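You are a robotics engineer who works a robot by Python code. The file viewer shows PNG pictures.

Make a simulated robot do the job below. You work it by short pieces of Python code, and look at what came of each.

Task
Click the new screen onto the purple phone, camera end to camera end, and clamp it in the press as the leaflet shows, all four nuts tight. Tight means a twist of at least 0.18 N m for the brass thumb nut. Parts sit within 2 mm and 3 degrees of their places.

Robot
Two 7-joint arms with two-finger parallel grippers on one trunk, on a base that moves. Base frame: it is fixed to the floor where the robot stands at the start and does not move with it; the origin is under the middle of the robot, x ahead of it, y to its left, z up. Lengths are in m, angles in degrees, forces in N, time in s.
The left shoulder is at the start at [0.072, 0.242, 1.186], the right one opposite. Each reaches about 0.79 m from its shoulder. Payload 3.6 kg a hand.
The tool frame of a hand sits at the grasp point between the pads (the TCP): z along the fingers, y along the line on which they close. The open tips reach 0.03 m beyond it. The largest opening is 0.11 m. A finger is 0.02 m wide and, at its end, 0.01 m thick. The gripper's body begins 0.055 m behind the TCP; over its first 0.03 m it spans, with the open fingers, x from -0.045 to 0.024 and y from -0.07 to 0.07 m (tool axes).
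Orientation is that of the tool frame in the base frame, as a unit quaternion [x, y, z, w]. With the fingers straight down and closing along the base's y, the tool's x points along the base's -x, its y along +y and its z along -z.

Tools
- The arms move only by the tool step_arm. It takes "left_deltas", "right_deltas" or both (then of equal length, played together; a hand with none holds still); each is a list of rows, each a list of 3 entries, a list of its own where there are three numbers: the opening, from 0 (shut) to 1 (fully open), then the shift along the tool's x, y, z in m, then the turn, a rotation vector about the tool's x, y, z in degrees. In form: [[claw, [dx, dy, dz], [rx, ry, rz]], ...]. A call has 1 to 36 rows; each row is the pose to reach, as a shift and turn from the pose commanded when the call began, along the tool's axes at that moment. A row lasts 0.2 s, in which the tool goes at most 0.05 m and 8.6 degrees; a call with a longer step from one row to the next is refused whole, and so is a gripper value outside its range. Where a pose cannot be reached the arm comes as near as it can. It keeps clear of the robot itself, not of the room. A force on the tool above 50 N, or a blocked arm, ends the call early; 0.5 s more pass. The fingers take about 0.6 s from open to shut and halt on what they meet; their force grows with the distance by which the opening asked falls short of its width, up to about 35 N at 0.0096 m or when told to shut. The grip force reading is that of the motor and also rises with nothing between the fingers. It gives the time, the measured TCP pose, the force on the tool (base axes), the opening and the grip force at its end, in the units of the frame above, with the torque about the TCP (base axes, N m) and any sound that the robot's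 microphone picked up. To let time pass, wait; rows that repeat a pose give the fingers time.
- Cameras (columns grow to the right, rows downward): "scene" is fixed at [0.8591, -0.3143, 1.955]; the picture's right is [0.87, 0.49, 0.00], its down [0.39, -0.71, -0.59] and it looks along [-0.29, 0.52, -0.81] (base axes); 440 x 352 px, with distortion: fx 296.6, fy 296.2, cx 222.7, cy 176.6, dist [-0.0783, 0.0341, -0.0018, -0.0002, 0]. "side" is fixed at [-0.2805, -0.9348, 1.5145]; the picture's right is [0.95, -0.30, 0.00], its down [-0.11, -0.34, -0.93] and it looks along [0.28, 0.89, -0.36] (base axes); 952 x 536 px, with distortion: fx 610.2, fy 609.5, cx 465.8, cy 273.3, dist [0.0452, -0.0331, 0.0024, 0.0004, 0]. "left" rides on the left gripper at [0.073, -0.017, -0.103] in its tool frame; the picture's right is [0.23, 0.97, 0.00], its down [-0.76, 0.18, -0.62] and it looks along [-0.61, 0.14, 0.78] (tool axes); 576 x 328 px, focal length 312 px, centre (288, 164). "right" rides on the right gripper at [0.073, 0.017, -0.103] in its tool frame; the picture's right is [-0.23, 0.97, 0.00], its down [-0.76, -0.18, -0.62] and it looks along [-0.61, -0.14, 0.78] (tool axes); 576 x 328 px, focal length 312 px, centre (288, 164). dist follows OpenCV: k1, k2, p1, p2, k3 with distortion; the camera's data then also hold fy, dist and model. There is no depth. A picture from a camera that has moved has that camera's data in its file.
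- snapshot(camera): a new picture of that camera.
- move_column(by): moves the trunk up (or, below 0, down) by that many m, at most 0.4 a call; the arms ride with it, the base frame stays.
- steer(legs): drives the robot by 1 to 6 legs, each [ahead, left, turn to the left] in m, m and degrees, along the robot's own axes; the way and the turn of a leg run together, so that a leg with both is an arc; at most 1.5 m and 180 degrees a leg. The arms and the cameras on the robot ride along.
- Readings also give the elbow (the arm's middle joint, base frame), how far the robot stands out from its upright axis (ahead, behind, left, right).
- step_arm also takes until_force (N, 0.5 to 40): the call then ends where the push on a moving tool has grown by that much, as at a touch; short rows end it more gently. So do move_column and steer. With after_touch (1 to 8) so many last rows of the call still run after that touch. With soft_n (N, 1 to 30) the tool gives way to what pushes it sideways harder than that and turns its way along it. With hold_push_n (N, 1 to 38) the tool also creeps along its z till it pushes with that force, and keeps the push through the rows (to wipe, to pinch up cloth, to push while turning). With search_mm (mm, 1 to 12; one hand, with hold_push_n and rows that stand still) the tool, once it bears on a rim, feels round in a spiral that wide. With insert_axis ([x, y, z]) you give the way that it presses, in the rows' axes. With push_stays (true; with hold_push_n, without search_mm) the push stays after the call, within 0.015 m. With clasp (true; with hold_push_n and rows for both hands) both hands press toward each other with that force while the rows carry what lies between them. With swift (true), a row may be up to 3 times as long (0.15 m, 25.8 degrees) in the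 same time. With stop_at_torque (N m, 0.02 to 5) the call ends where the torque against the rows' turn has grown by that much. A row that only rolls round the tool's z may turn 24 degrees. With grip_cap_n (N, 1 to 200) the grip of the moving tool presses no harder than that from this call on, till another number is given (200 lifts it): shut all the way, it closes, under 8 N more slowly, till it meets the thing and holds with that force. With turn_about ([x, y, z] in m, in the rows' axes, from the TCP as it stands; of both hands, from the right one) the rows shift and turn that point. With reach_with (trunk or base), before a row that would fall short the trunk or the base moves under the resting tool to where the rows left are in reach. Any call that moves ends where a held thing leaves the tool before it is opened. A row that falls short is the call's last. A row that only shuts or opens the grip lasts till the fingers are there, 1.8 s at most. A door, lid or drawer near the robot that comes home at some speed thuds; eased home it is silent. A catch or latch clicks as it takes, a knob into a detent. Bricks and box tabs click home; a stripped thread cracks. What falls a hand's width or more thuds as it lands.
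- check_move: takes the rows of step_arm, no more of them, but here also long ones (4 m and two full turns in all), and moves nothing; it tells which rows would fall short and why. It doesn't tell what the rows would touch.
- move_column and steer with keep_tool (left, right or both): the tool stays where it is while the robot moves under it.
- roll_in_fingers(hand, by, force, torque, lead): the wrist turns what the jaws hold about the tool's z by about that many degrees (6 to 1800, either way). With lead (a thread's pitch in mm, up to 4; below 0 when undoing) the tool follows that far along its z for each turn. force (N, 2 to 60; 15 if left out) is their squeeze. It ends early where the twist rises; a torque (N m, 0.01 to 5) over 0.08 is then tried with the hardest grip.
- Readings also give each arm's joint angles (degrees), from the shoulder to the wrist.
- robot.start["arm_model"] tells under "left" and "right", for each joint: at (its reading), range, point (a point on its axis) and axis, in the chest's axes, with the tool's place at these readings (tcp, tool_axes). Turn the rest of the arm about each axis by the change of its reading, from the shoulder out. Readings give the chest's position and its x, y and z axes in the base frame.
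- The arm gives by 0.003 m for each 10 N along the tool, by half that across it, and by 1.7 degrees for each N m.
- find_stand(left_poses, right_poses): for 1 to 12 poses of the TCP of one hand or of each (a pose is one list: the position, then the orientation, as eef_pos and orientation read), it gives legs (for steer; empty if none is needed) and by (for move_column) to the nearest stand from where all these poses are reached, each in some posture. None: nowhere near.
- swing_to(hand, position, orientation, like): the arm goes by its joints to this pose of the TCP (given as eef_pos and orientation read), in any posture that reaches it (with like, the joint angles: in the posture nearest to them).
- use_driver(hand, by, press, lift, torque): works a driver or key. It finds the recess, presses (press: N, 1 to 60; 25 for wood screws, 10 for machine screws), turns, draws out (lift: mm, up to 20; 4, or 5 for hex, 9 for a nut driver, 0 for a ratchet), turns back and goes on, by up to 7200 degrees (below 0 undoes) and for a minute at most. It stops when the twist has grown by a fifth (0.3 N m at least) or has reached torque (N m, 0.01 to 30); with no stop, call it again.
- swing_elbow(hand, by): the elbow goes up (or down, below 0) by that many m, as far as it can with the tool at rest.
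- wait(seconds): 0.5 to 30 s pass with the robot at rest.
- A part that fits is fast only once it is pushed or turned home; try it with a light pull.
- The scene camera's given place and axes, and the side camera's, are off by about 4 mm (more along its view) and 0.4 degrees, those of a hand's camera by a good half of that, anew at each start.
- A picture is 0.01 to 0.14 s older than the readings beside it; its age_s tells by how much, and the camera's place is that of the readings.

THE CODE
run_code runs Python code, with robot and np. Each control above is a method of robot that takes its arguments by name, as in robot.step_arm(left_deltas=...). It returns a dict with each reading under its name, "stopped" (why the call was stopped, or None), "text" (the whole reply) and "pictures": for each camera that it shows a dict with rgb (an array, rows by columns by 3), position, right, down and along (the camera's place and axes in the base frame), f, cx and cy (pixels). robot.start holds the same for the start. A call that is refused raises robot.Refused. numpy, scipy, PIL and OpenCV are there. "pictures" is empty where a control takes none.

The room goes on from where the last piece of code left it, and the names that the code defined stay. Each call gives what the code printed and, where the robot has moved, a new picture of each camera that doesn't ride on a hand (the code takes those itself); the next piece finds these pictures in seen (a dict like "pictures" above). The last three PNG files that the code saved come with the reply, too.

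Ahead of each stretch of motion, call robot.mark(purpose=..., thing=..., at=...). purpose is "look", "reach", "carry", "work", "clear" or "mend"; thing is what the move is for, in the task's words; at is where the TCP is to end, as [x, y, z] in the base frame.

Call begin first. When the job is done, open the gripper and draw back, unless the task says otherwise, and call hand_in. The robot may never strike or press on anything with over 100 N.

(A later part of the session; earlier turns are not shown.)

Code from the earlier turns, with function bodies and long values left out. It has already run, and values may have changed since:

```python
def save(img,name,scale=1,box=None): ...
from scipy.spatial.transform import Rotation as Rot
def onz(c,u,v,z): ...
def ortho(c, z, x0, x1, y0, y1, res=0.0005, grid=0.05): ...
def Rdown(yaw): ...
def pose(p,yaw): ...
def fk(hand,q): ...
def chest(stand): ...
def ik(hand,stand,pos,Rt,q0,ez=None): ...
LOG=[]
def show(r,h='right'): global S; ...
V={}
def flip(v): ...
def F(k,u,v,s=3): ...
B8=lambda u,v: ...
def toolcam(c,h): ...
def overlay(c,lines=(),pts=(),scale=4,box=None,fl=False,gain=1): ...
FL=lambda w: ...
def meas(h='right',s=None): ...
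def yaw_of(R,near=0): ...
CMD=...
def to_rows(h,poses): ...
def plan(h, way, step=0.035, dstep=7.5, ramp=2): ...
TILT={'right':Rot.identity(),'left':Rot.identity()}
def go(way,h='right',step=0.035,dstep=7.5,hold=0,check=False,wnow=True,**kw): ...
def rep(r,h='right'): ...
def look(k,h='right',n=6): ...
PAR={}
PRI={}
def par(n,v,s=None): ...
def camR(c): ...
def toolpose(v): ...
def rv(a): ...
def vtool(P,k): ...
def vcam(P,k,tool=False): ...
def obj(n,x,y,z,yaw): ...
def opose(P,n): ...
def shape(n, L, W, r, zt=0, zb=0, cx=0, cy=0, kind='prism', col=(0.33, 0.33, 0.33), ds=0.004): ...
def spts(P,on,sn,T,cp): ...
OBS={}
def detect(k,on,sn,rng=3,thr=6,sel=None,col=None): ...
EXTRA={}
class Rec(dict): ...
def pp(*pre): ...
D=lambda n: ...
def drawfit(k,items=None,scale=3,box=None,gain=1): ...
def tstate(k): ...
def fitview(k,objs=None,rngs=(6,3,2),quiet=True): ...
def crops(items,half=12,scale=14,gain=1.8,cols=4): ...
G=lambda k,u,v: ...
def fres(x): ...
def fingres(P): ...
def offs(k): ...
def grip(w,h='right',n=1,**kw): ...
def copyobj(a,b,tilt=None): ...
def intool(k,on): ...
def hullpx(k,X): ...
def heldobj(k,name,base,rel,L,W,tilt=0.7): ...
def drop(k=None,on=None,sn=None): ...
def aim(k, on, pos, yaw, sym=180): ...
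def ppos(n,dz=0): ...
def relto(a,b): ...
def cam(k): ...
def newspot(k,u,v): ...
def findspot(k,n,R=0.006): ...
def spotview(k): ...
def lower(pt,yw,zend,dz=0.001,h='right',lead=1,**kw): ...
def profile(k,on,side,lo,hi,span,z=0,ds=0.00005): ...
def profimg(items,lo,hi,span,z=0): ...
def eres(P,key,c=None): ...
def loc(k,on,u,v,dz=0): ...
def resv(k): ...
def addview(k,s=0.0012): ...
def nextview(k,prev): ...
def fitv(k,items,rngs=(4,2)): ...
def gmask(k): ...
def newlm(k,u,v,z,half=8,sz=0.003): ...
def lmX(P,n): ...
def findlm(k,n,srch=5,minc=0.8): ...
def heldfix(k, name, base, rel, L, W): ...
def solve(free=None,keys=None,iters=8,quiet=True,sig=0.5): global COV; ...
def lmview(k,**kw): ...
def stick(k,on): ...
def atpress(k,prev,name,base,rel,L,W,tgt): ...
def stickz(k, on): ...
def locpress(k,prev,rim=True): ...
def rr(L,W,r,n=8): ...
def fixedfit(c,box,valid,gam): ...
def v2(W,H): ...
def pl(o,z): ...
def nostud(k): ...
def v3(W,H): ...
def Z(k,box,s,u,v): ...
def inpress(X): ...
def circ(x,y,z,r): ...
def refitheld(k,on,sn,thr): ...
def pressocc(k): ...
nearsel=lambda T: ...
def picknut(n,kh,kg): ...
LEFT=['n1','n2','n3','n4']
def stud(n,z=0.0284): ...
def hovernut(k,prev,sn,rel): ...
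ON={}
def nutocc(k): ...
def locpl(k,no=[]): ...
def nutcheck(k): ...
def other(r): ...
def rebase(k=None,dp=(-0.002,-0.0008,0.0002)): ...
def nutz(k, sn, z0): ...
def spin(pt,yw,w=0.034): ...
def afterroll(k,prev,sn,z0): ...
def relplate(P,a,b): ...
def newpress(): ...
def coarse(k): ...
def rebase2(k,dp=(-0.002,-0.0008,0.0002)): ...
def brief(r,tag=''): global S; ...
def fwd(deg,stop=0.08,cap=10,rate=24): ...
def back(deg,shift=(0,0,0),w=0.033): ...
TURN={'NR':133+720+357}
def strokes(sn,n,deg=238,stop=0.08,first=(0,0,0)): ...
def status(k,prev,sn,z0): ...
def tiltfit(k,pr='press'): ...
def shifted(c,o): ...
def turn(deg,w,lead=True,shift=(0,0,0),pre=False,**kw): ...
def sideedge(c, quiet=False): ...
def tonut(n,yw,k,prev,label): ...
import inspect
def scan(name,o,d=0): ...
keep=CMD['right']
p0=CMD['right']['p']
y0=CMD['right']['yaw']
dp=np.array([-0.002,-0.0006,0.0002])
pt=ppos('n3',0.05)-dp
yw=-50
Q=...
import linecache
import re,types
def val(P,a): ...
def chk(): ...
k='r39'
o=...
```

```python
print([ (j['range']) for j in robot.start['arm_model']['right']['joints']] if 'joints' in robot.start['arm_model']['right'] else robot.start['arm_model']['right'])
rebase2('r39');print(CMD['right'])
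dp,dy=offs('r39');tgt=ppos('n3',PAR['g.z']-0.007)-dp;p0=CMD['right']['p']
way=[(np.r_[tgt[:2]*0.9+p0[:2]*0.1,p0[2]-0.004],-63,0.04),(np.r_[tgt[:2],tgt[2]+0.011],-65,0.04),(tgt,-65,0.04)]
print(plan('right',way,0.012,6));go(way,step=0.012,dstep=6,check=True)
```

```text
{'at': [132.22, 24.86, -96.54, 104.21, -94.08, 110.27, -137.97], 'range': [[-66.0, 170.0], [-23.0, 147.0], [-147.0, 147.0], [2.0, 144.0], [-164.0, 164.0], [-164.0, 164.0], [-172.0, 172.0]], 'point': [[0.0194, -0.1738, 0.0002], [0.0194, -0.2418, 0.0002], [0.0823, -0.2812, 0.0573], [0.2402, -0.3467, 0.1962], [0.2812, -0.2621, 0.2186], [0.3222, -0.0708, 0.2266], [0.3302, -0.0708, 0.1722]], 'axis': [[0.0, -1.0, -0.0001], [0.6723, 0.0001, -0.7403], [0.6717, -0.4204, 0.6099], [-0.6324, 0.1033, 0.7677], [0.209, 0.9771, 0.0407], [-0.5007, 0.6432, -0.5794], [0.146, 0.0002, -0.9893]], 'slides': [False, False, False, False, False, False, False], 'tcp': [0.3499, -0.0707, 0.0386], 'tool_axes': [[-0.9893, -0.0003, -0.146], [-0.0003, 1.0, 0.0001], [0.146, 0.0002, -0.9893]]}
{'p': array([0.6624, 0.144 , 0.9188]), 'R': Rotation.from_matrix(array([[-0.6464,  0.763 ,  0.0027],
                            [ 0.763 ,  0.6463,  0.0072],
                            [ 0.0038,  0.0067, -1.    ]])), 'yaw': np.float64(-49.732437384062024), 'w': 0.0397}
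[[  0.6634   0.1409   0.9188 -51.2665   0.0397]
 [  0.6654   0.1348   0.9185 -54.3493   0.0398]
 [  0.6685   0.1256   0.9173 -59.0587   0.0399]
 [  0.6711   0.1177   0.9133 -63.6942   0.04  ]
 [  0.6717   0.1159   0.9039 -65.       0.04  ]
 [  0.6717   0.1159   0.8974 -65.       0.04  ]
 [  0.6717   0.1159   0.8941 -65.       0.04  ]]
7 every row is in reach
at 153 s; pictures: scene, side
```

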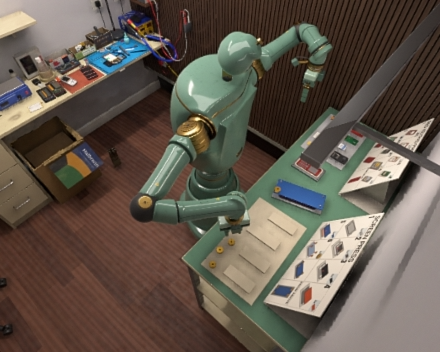

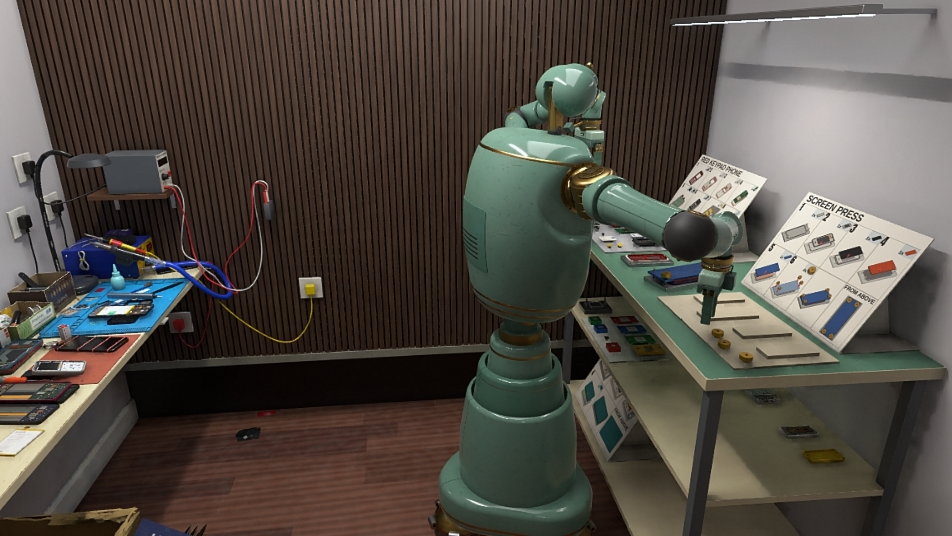

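```python
robot.mark(purpose='reach',thing='second brass thumb nut',at=[float(a) for a in ppos('n3',0.0225)])
r=go(way,step=0.012,dstep=6)
def fitnuts(k,prev):
    nextview(k,prev)
    for rng in(7,4,2):
        detect(k,'mat','mat',rng,thr=25,sel=lambda T:nearsel(T)&(T[:,3]!=0))
        for o in LEFT: detect(k,o,'nut',rng,thr=12);detect(k,o,'nh',rng,thr=25)
        o=lmview(k,srch=rng);solve()
    print(o);resv(k);tstate(k)
def closenut(n,kh,kg):
    r=grip(0,grip_cap_n=15)
    nextview(kg,kh);g=n+'g';copyobj(n,g);par(g+'.a',0,0.001)
    EXTRA['tie'+kg]=lambda P:np.array([(P[g+'.z']-P[n+'.z'])/0.0001])
    for rng in(5,3,2):
        detect(kg,'mat','mat',rng,thr=25,sel=lambda T:nearsel(T)&(T[:,3]!=0));detect(kg,g,'nut',rng,thr=12);detect(kg,g,'nh',rng,thr=25)
        for o in LEFT:
            if o!=n: detect(kg,o,'nut',rng,thr=12);detect(kg,o,'nh',rng,thr=25)
        lmview(kg,srch=rng);solve()
    LEFT.remove(n)
    resv(kg);tstate(kg);relto(g,n);return intool(kg,g)
fitnuts('r40','r39');q_,_=intool('r40','n3')
if ('r40','n3','nh') in OBS and np.linalg.norm(q_[:2])<0.0018 and 0.021<q_[2]<0.024:
    rel3=closenut('n3','r40','r41');save(drawfit('r41',gain=1.2),'a.png')
else: save(drawfit('r40',gain=1.2),'a.png')
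```

```text
t 154.6 stopped None pos [0.6703, 0.1151, 0.896] q [0.539, 0.842, 0.001, 0.002] F [-0.2, 0.4, 0.8] T [-0.01, 0.02, 0.01] w 0.0397 gf 0.1
  j [114.0, 91.7, -125.9, 128.2, -129.4, 88.5, -102.3] elbow [0.4357, -0.0346, 1.1722] base [0.3412, 0.5203, 0.1] chest [0.3979, 0.5207, 1.1848]
   right joints allow a turn about the tool's z of [270.0, -70.0]
  meas-cmd mm [-1.4 -0.8  1.9] deg [-0.01 -0.08 -0.25]
{'lm23': 0.98, 'lm28': 0.96, 'lm29': 0.9}
n3/nut:35,0.17 n3/nh:12,0.23
r40 tool [671.  114.6 896.6] yaw -65.17 tilt [ 0.01 -0.16  0.  ] | minus cmd [-0.8 -1.3  2.5] [ 0.03  0.01 -0.17]
n3 in tool [ 1.13 -0.93 24.82] [  0.1    0.14 -65.17]
at 155 s; pictures: scene, side, a.png
```

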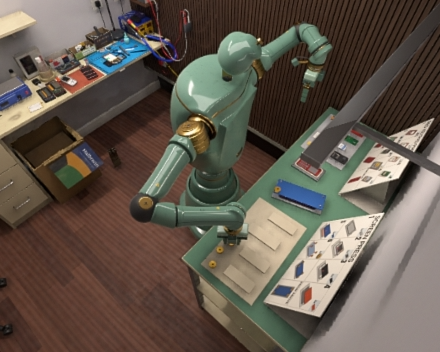

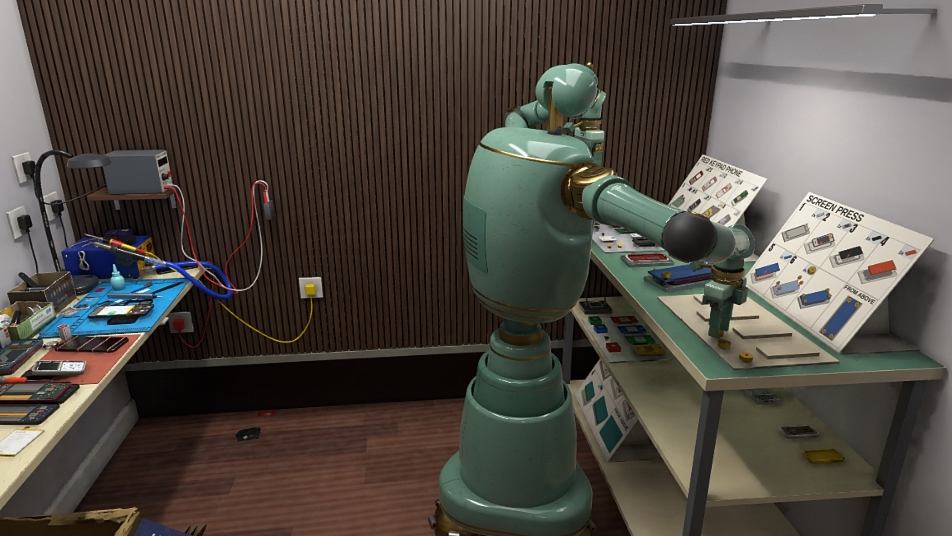

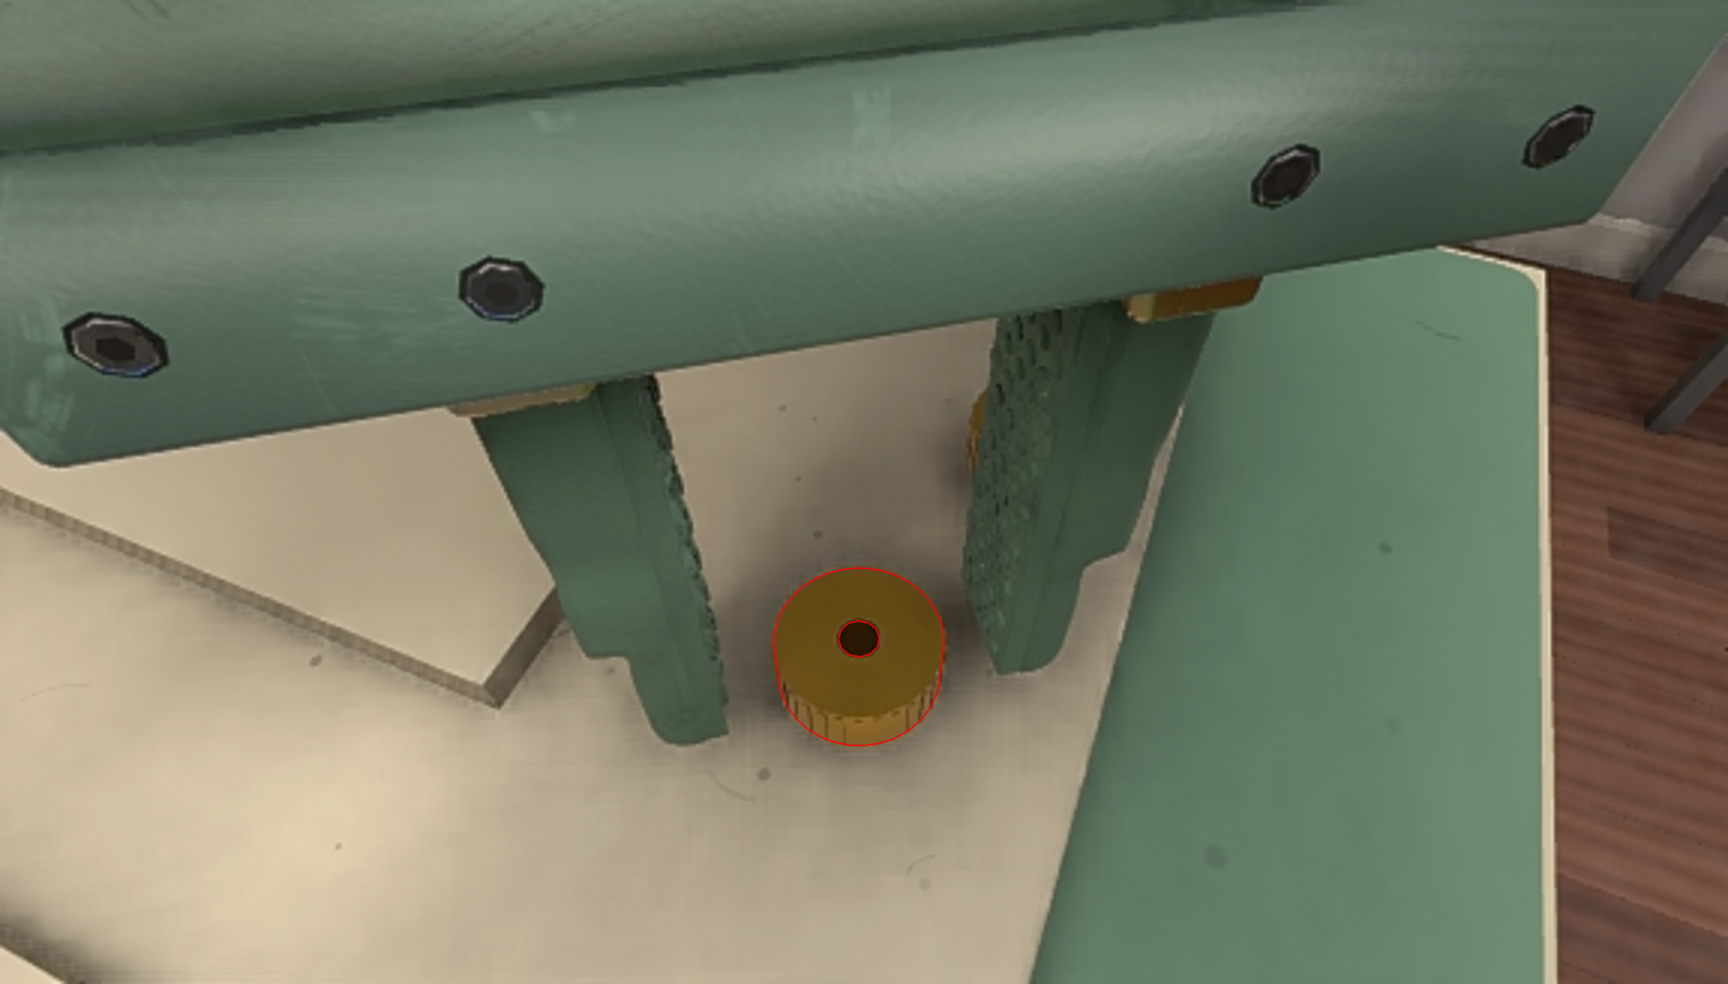

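```python
CMD['right']['p']=CMD['right']['p']+np.array([0.0012,0,0.0023]);V['r40']['cmd']=dict(CMD['right'])
def closenut(n,kh,kg,q_):
    sh=[float(q_[0]),float(q_[1]),float(q_[2]-0.0225)];c=CMD['right']
    r=robot.step_arm(right_deltas=[[0.033/0.11,sh,[0,0,0]],[0,sh,[0,0,0]]],grip_cap_n=15)
    c.update(p=c['p']+c['R'].apply(sh),w=0);rep(r)
    nextview(kg,kh);g=n+'g';copyobj(n,g);par(g+'.a',0,0.001)
    EXTRA['tie'+kg]=lambda P:np.array([(P[g+'.z']-P[n+'.z'])/0.0001])
    for rng in(5,3,2):
        detect(kg,'mat','mat',rng,thr=25,sel=lambda T:nearsel(T)&(T[:,3]!=0));detect(kg,g,'nut',rng,thr=12);detect(kg,g,'nh',rng,thr=25)
        for o in LEFT:
            if o!=n: detect(kg,o,'nut',rng,thr=12);detect(kg,o,'nh',rng,thr=25)
        lmview(kg,srch=rng);solve()
    LEFT.remove(n)
    resv(kg);tstate(kg);relto(g,n);return intool(kg,g)
rel3=closenut('n3','r40','r41',q_);save(drawfit('r41',gain=1.2),'a.png')
```

```text
t 155.8 stopped None pos [0.6681, 0.1152, 0.8925] q [0.538, 0.843, 0.001, 0.001] F [-0.5, 0.0, 0.3] T [-0.02, 0.02, 0.0] w 0.0234 gf 10.1
  j [113.5, 91.7, -126.0, 128.3, -129.6, 87.9, -101.8] elbow [0.4357, -0.0346, 1.1722] base [0.3412, 0.5203, 0.1] chest [0.398, 0.5207, 1.1847]
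   right joints allow a turn about the tool's z of [270.0, -70.0]
  meas-cmd mm [-3.5 -1.4 -1.6] deg [ 0.06  0.01 -0.09]
n3g/nut:19,0.17 n3g/nh:12,0.25
r41 tool [669.4 115.2 893.7] yaw -65.04 tilt [ 0.03 -0.09  0.  ] | minus cmd [-2.2 -1.4 -0.4] [ 0.05  0.08 -0.04]
n3g rel n3 [-0.   -0.79  0.02] yaw 0.00 normal deg [0. 0.]
n3g in tool [-0.79 -0.09 21.91] [  0.08   0.07 -65.04]
at 156 s; pictures: scene, side, a.png
```

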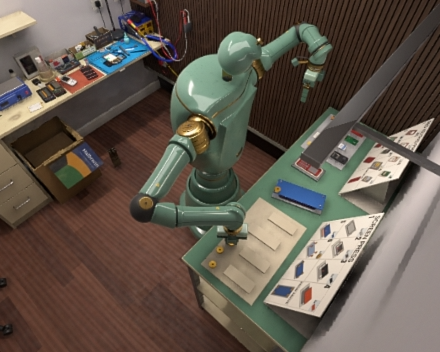

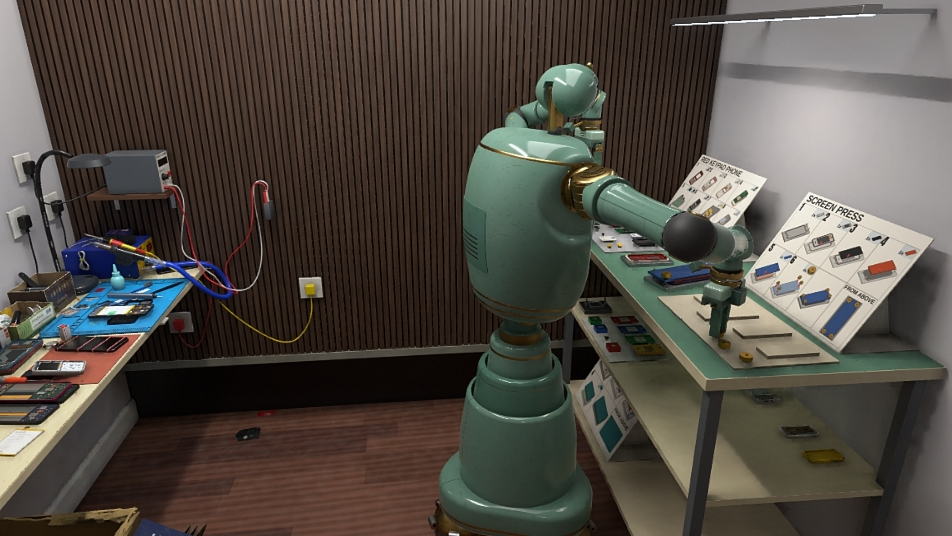

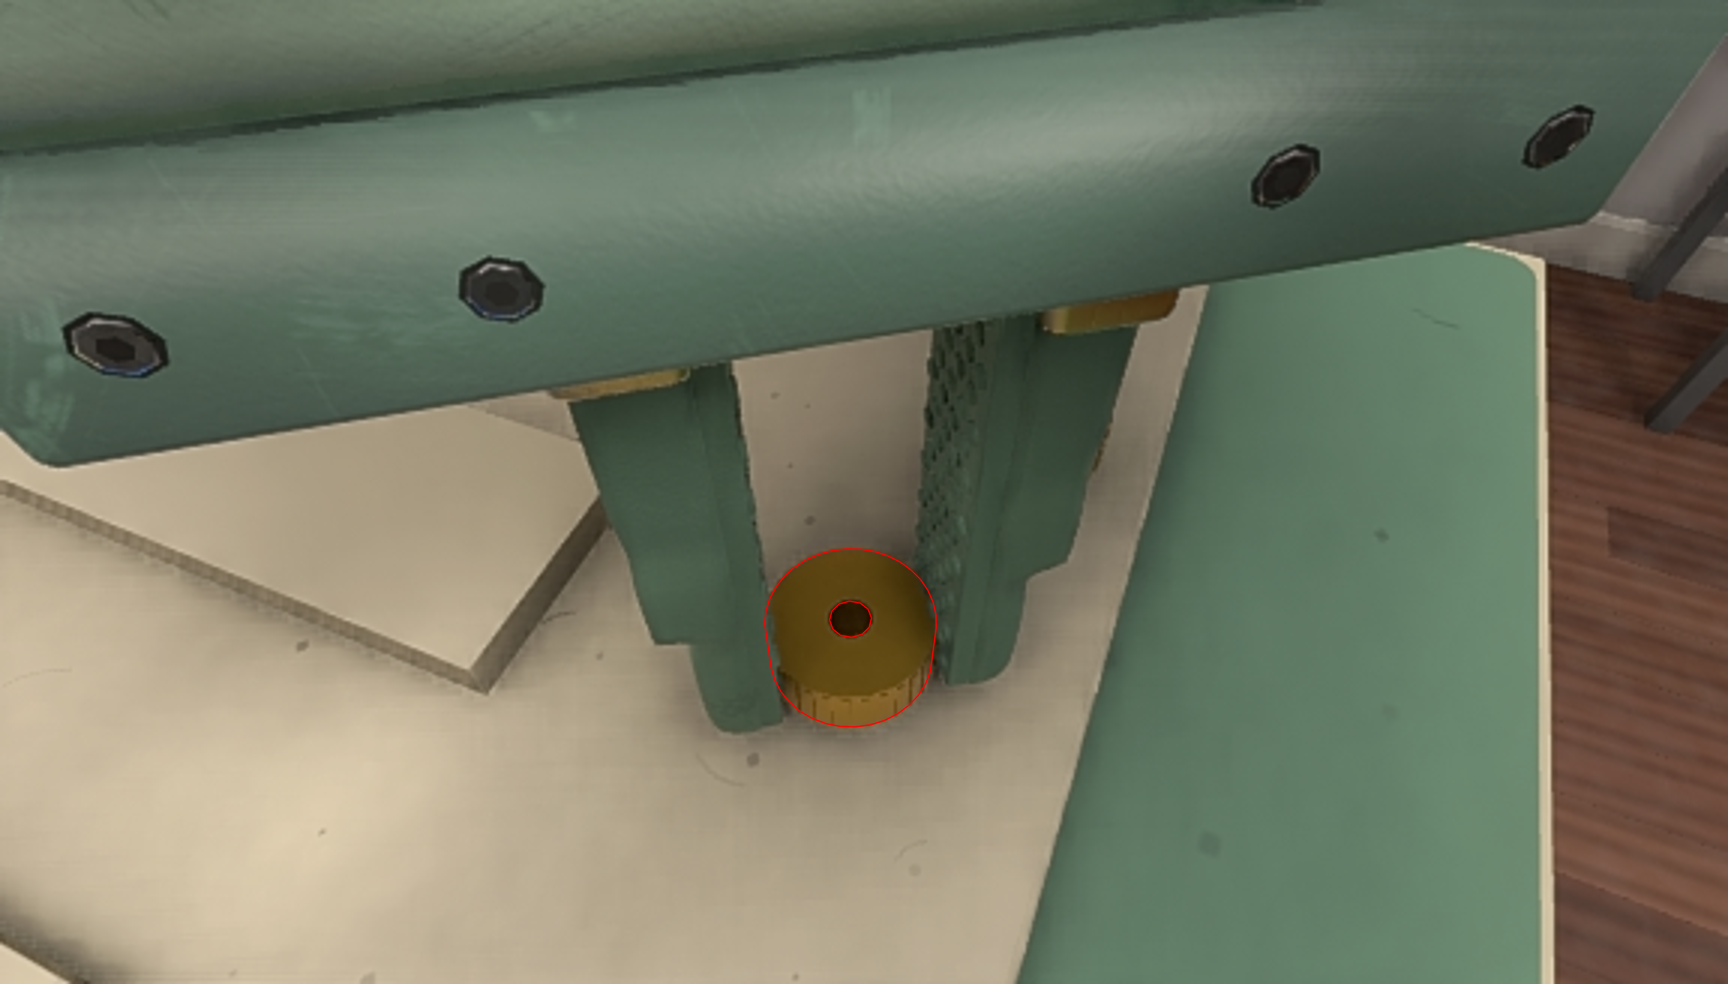

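```python
def carrynut(sn,rel,yw,label,dp=(-0.0018,-0.0008,0.0002),check=False):
    p0=CMD['right']['p'];y0=CMD['right']['yaw']
    pt=stud(sn)+[0,0,0.021]-Rdown(yw).apply(rel[0])-np.array(dp)
    mid=lambda f,z:np.r_[(p0*(1-f)+pt*f)[:2],z]
    way=[(mid(0.01,p0[2]+0.035),y0,0),(mid(0.18,0.975),y0,0),(mid(0.8,0.99),y0*0.2+yw*0.8,0),(mid(0.985,pt[2]+0.025),yw,0),(pt,yw,0)]
    Q=plan('right',way,0.03,7);rows=to_rows('right',[(q[:3],TILT['right']*Rdown(q[3]),0) for q in Q]);t_=robot.check_move(right_deltas=rows)['text'];print(len(rows),t_)
    if check or 'every row is in reach' not in t_: return
    robot.mark(purpose='carry',thing=label,at=[float(a) for a in stud(sn)+[0,0,0.0325]])
    return go(way,step=0.03,dstep=7,hold=1)
r=carrynut('FL',rel3,-45,'second brass thumb nut')
if r:
    d=hovernut('r42','r41','FL',rel3);relto('plateN','press');nutcheck('r42')
    save(drawfit('r42',[('plateN','pl'),('press','base'),('nutr42','nut'),('nutr42','nh'),('plateN','hFR')],gain=1.2),'a.png')
```

```text
20 every row is in reach
t 160.4 stopped None pos [0.9191, 0.4793, 0.9314] q [0.381, 0.925, 0.0, 0.0] F [-0.4, -0.2, 0.1] T [0.01, 0.0, 0.03] w 0.0234 gf 14.1
  j [100.1, 7.1, -105.6, 62.7, -108.8, 91.9, -108.1] elbow [0.7313, 0.2682, 1.1819] base [0.3412, 0.5203, 0.1] chest [0.3981, 0.5209, 1.1848]
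   right joints allow a turn about the tool's z of [300.0, -60.0]
  meas-cmd mm [-2.8 -1.6 -3.7] deg [0.02 0.17 0.23]
plateN/pl:41,0.06 press/base:19,0.05
{'lm5': 0.91, 'lm8': 0.86, 'lm31': 0.9}
r42 tool [918.2 479.2 932.3] yaw -44.74 tilt [ 0.06  0.03 -0.  ] | minus cmd [-3.7 -1.8 -2.9] [0.08 0.2  0.26]
nut top - stud top (world mm) [-2.1  -0.94 17.93]
plateN rel press [ 0.23  0.29 20.05] yaw 0.07 normal deg [0. 0.]
hole shift px [-0.04  0.16  0.19]
at 160 s; pictures: scene, side, a.png
```

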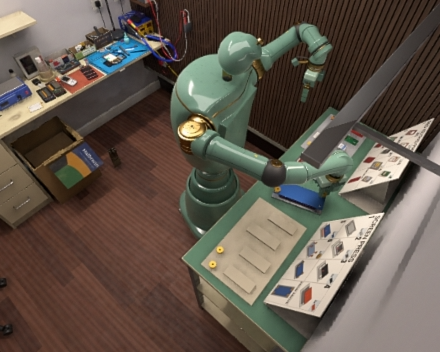

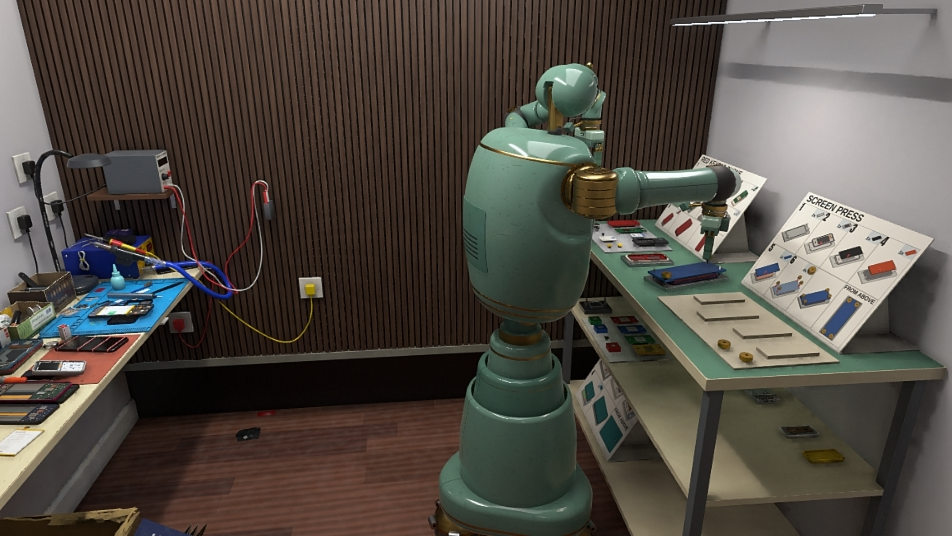

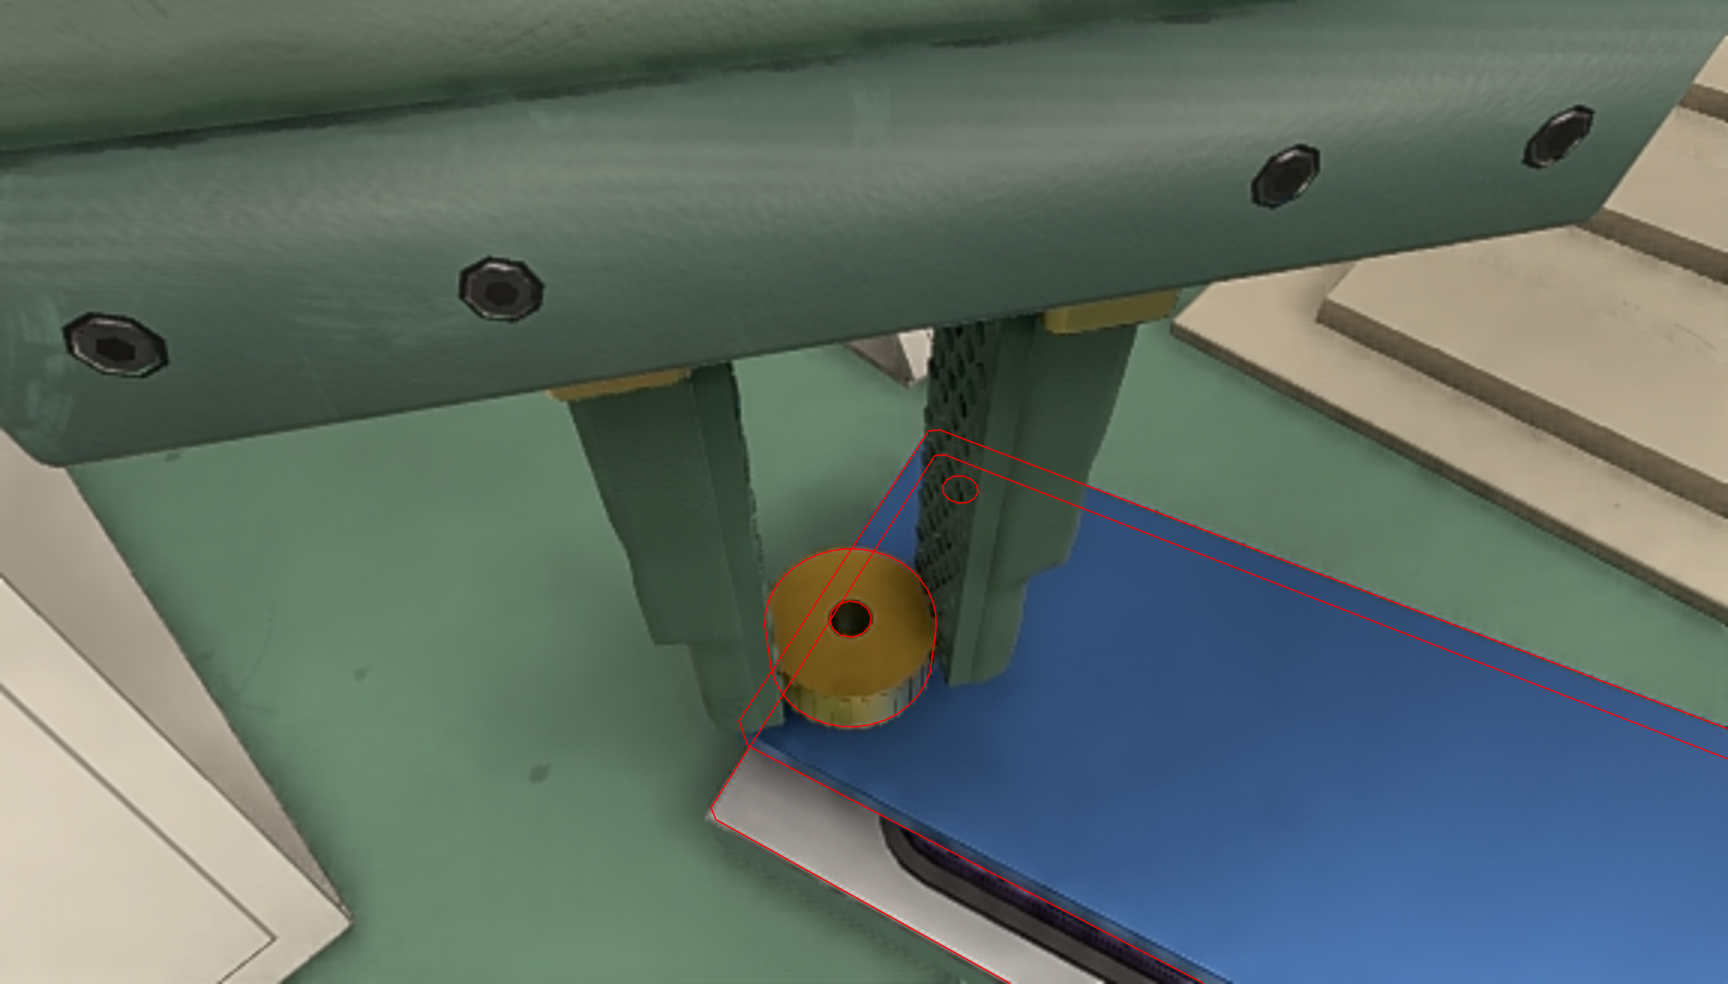

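```python
c=CMD['right'];pt=c['p']-[d[0]*0.85,d[1]*0.85,0]
r=lower(pt,c['yaw'],c['p'][2]-0.0015,dz=0.0013,lead=1)
d=hovernut('r43','r42','FL',rel3);nutcheck('r43')
if np.linalg.norm(d[:2])<0.0011:
    c=CMD['right'];pt=c['p']-[d[0]*0.8,d[1]*0.8,d[2]-0.0104];zc=pt[2]
    r=lower(pt,c['yaw'],pt[2]-0.003,dz=0.0009,lead=1,until_force=3)
    d=hovernut('r44','r43','FL',rel3);nutcheck('r44');nutz('r44','FL',0.0105)
    save(drawfit('r44',[('plateN','pl'),('press','base'),('nutr44','nut'),('nutr44','nh')],gain=1.2),'a.png')
```

```text
t 161.0 stopped None pos [0.9197, 0.4813, 0.9298] q [0.381, 0.925, -0.001, 0.001] F [-0.8, 0.4, -1.2] T [0.02, -0.02, 0.01] w 0.0234 gf 14.1
  j [99.8, 6.6, -105.7, 61.7, -108.7, 91.9, -108.6] elbow [0.7312, 0.2702, 1.18] base [0.3412, 0.5203, 0.1] chest [0.3981, 0.521, 1.1847]
   right joints allow a turn about the tool's z of [300.0, -60.0]
  meas-cmd mm [-4.  -0.4 -3.8] deg [-0.13  0.11  0.23]
plateN/pl:43,0.05 press/base:19,0.03
{'lm5': 0.86, 'lm8': 0.92, 'lm31': 0.93}
r43 tool [920.1 480.3 930.9] yaw -44.72 tilt [-0.02  0.02 -0.  ] | minus cmd [-3.6 -1.5 -2.8] [-0.    0.19  0.28]
nut top - stud top (world mm) [-0.18  0.04 16.57]
hole shift px [-0.03  0.17  0.21]
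t 163.4 stopped stopped in row 9 (right hand): the force on the tool changed by as much as was asked; the commanded pose now lies on the row's line, as far along as the tool got pos [0.9208, 0.4796, 0.9255] q [0.381, 0.925, -0.001, 0.001] F [-0.2, 0.9, -0.9] T [-0.02, 0.03, 0.03] w 0.0234 gf 13.8
  j [99.2, 6.5, -105.8, 61.5, -108.9, 91.3, -108.4] elbow [0.7288, 0.2719, 1.1769] base [0.3412, 0.5203, 0.1] chest [0.398, 0.5202, 1.1863]
   right joints allow a turn about the tool's z of [300.0, -60.0]
   stopped in row 9 (right hand) the force on the tool changed by as much as was asked; the commanded pose now lies on the row's line, as far along as the tool got
  meas-cmd mm [-3.1 -2.1  1. ] deg [-0.13  0.11  0.23]
plateN/pl:45,0.06 press/base:19,0.03
{'lm5': 0.89, 'lm8': 0.9, 'lm31': 0.81}
r44 tool [919.9 479.9 924.6] yaw -44.74 tilt [-0.01 -0.04  0.  ] | minus cmd [-3.9 -1.8  0.1] [0.01 0.13 0.26]
nut top - stud top (world mm) [-0.39 -0.26 10.24]
hole shift px [0.04 0.15 0.23]
FL nut top over stud top 10.43 rest px [-0.97 -0.01  0.18]
at 163 s; pictures: scene, side, a.png
```

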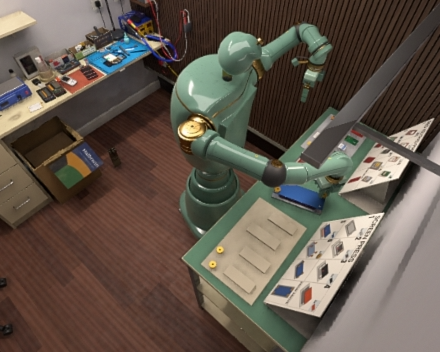

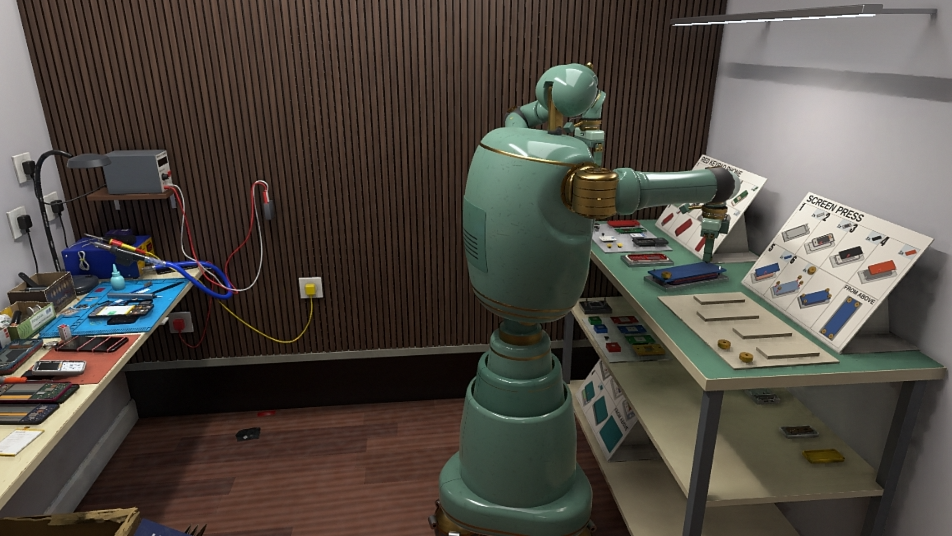

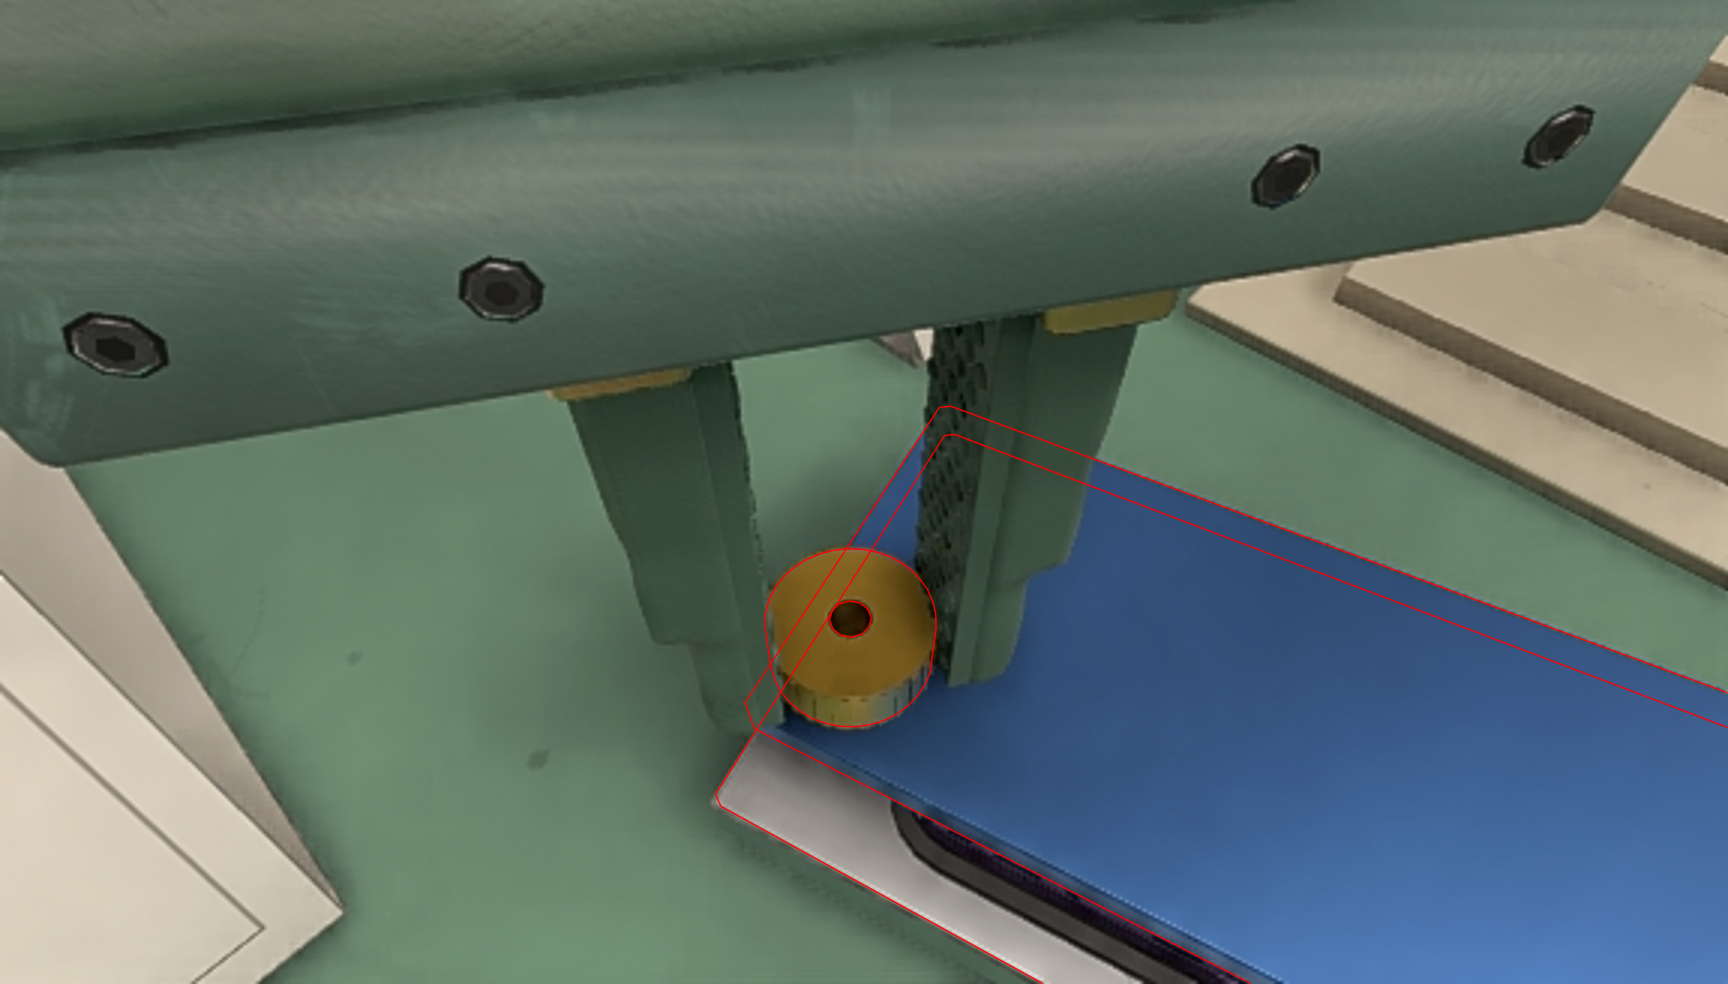

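```python
def startnut(sn,rel,label,deg=238,corr=(0,0,0)):
    c=CMD['right'];n=int(np.ceil(deg/16));q=np.array([rel[0][0],rel[0][1],0]);s_=c['R'].inv().apply(corr)
    robot.mark(purpose='work',thing=label,at=[float(a) for a in stud(sn)+[0,0,0.029]])
    sh=lambda f:q-rv([0,0,deg*f])@q+s_*min(1,3*f)
    try:
        r=robot.step_arm(right_deltas=[[0,[float(a) for a in sh((i+1)/n)],[0,0,deg*(i+1)/n]] for i in range(n)],hold_push_n=3)
    except robot.Refused as e:
        print('refused',e);n=int(np.ceil(deg/8.4))
        r=robot.step_arm(right_deltas=[[0,[float(a) for a in sh((i+1)/n)],[0,0,deg*(i+1)/n]] for i in range(n)],hold_push_n=3)
    c.update(p=c['p']+c['R'].apply(sh(1)),R=c['R']*Rot.from_rotvec([0,0,deg],degrees=True),yaw=c['yaw']-deg,w=0);rep(r);other(r);TURN[sn]=deg;ON[sn]=1
    return r
print(robot.check_move(right_deltas=[[0,[0,0,0],[0,0,23.8*(i+1)]] for i in range(10)])['text'])
r=startnut('FL',rel3,'second brass thumb nut',corr=(0.0003,0.0002,0))
k='r45';nextview(k,'r44');locpl(k);print('tcp - stud top',((vtool(PAR,k)[0]-stud('FL'))*1000).round(2));nutz(k,'FL',0.0098)
save(drawfit(k,[('plateN','pl'),('press','base')],gain=1.2),'a.png')
```

```text
every row is in reach
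t 166.8 stopped None pos [0.9195, 0.4787, 0.9245] q [-0.621, 0.784, -0.003, -0.001] F [-1.7, -0.2, 3.8] T [-0.02, 0.1, 0.0] w 0.0234 gf 13.7
  j [89.1, 7.4, -86.9, 61.0, -132.7, 105.8, 123.3] elbow [0.7247, 0.2667, 1.1314] base [0.3412, 0.5203, 0.1] chest [0.3969, 0.5197, 1.1854]
   right joints allow a turn about the tool's z of [60.0, -300.0]
  meas-cmd mm [-4.9 -1.8  0. ] deg [-0.32  0.05 -0.24]
['t: 166.8', "right joints allow a turn about the tool's z of: [60.0, -300.0]"]
plateN/pl:37,0.03
{'lm0': 0.98, 'lm1': 0.99, 'lm4': 0.97}
r45 tool [920.  478.9 924.6] yaw -283.17 tilt [-0.41 -0.05  0.  ] | minus cmd [-4.3 -1.6  0.2] [-0.39  0.12 -0.17]
tcp - stud top [-0.75 -0.67 32.2 ]
FL nut top over stud top 10.02 rest px [0.9  0.   0.21]
at 167 s; pictures: scene, side, a.png
```

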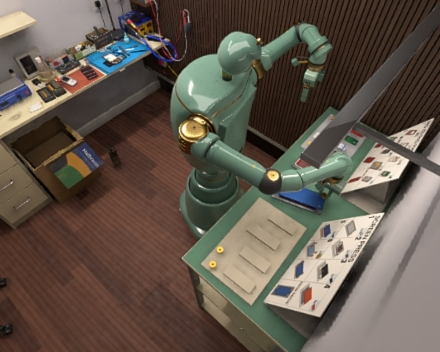

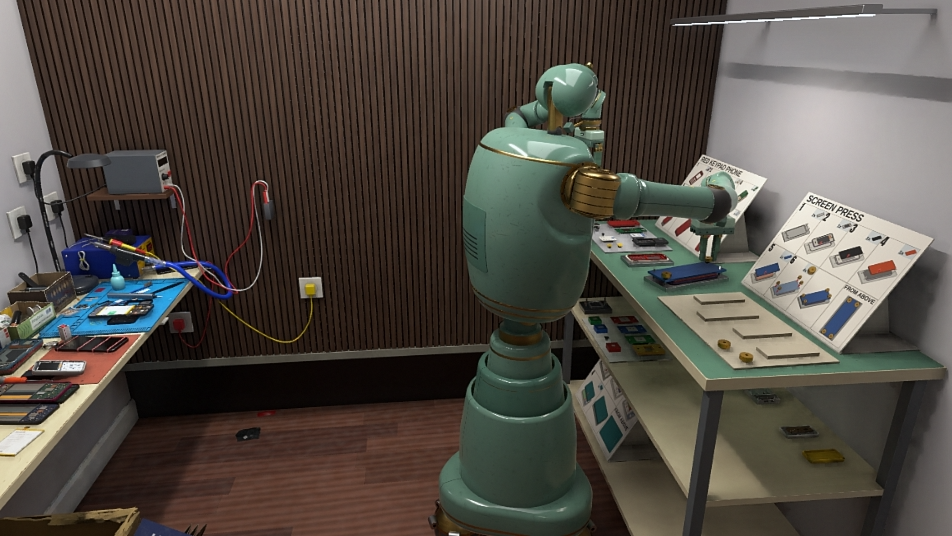

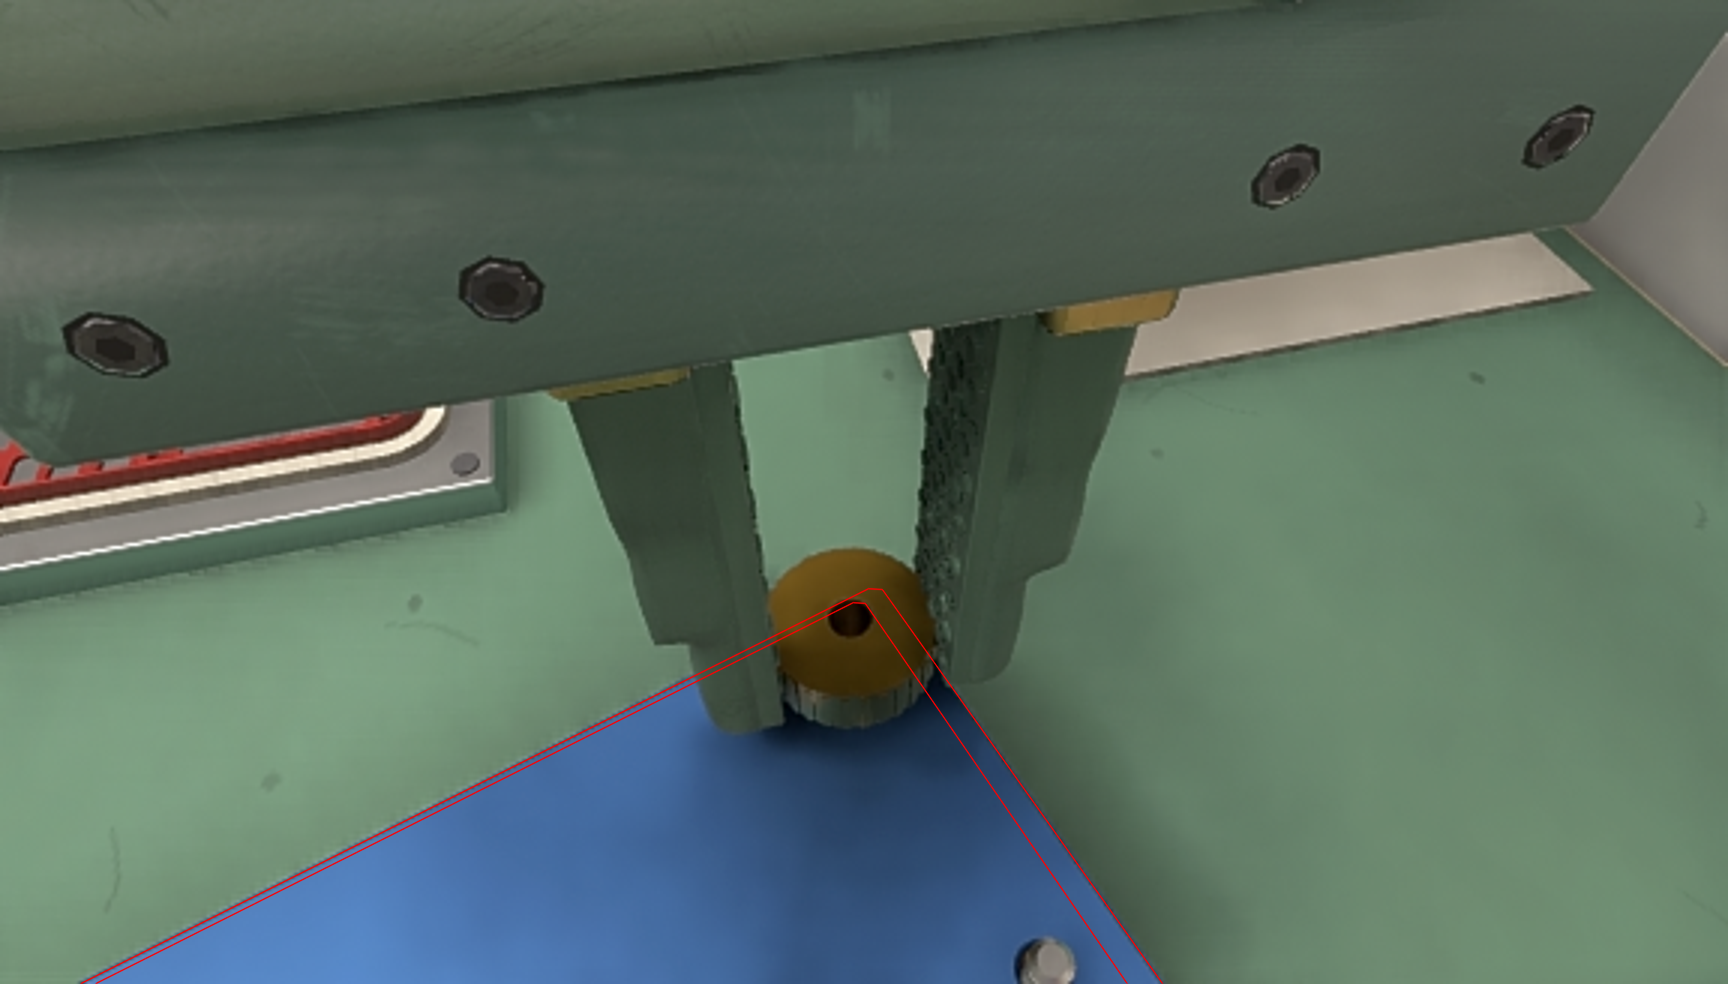

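```python
r=strokes('FL',1,first=(0,0.00075,0.0012))
k='r46';nextview(k,'r45');locpl(k);print('tcp - stud top',((vtool(PAR,k)[0]-stud('FL'))*1000).round(2));nutz(k,'FL',0.0095)
save(np.hstack([overlay(cam(q),scale=5,box=(220,40,370,160),fl=True,gain=1.5) for q in('r45','r46')]),'a.png')
```

```text
back t 170.8 [920.7 481.2 923.9] yaw -45 j7 -107.3 el 1.187 F [0.9, -0.3, 0.4] T [-0.03, 0.02, 0.02] w 0.0329  
fwd 238 t 173.9 [920.6 481.  923.7] yaw -283 j7 124.7 el 1.14 F [2.9, -1.9, 0.7] T [0.0, 0.0, -0.02] w 0.0233  
FL turns 1.32
plateN/pl:38,0.08
{'lm0': 0.98, 'lm1': 0.99, 'lm4': 0.98}
r46 tool [920.1 480.1 923.7] yaw -283.06 tilt [-0.36 -0.41  0.  ] | minus cmd [-4.3 -1.2 -1.3] [-0.34 -0.24 -0.06]
tcp - stud top [-0.71  0.41 31.28]
FL nut top over stud top 9.55 rest px [1.08 0.03 0.13]
at 174 s; pictures: scene, side, a.png
```

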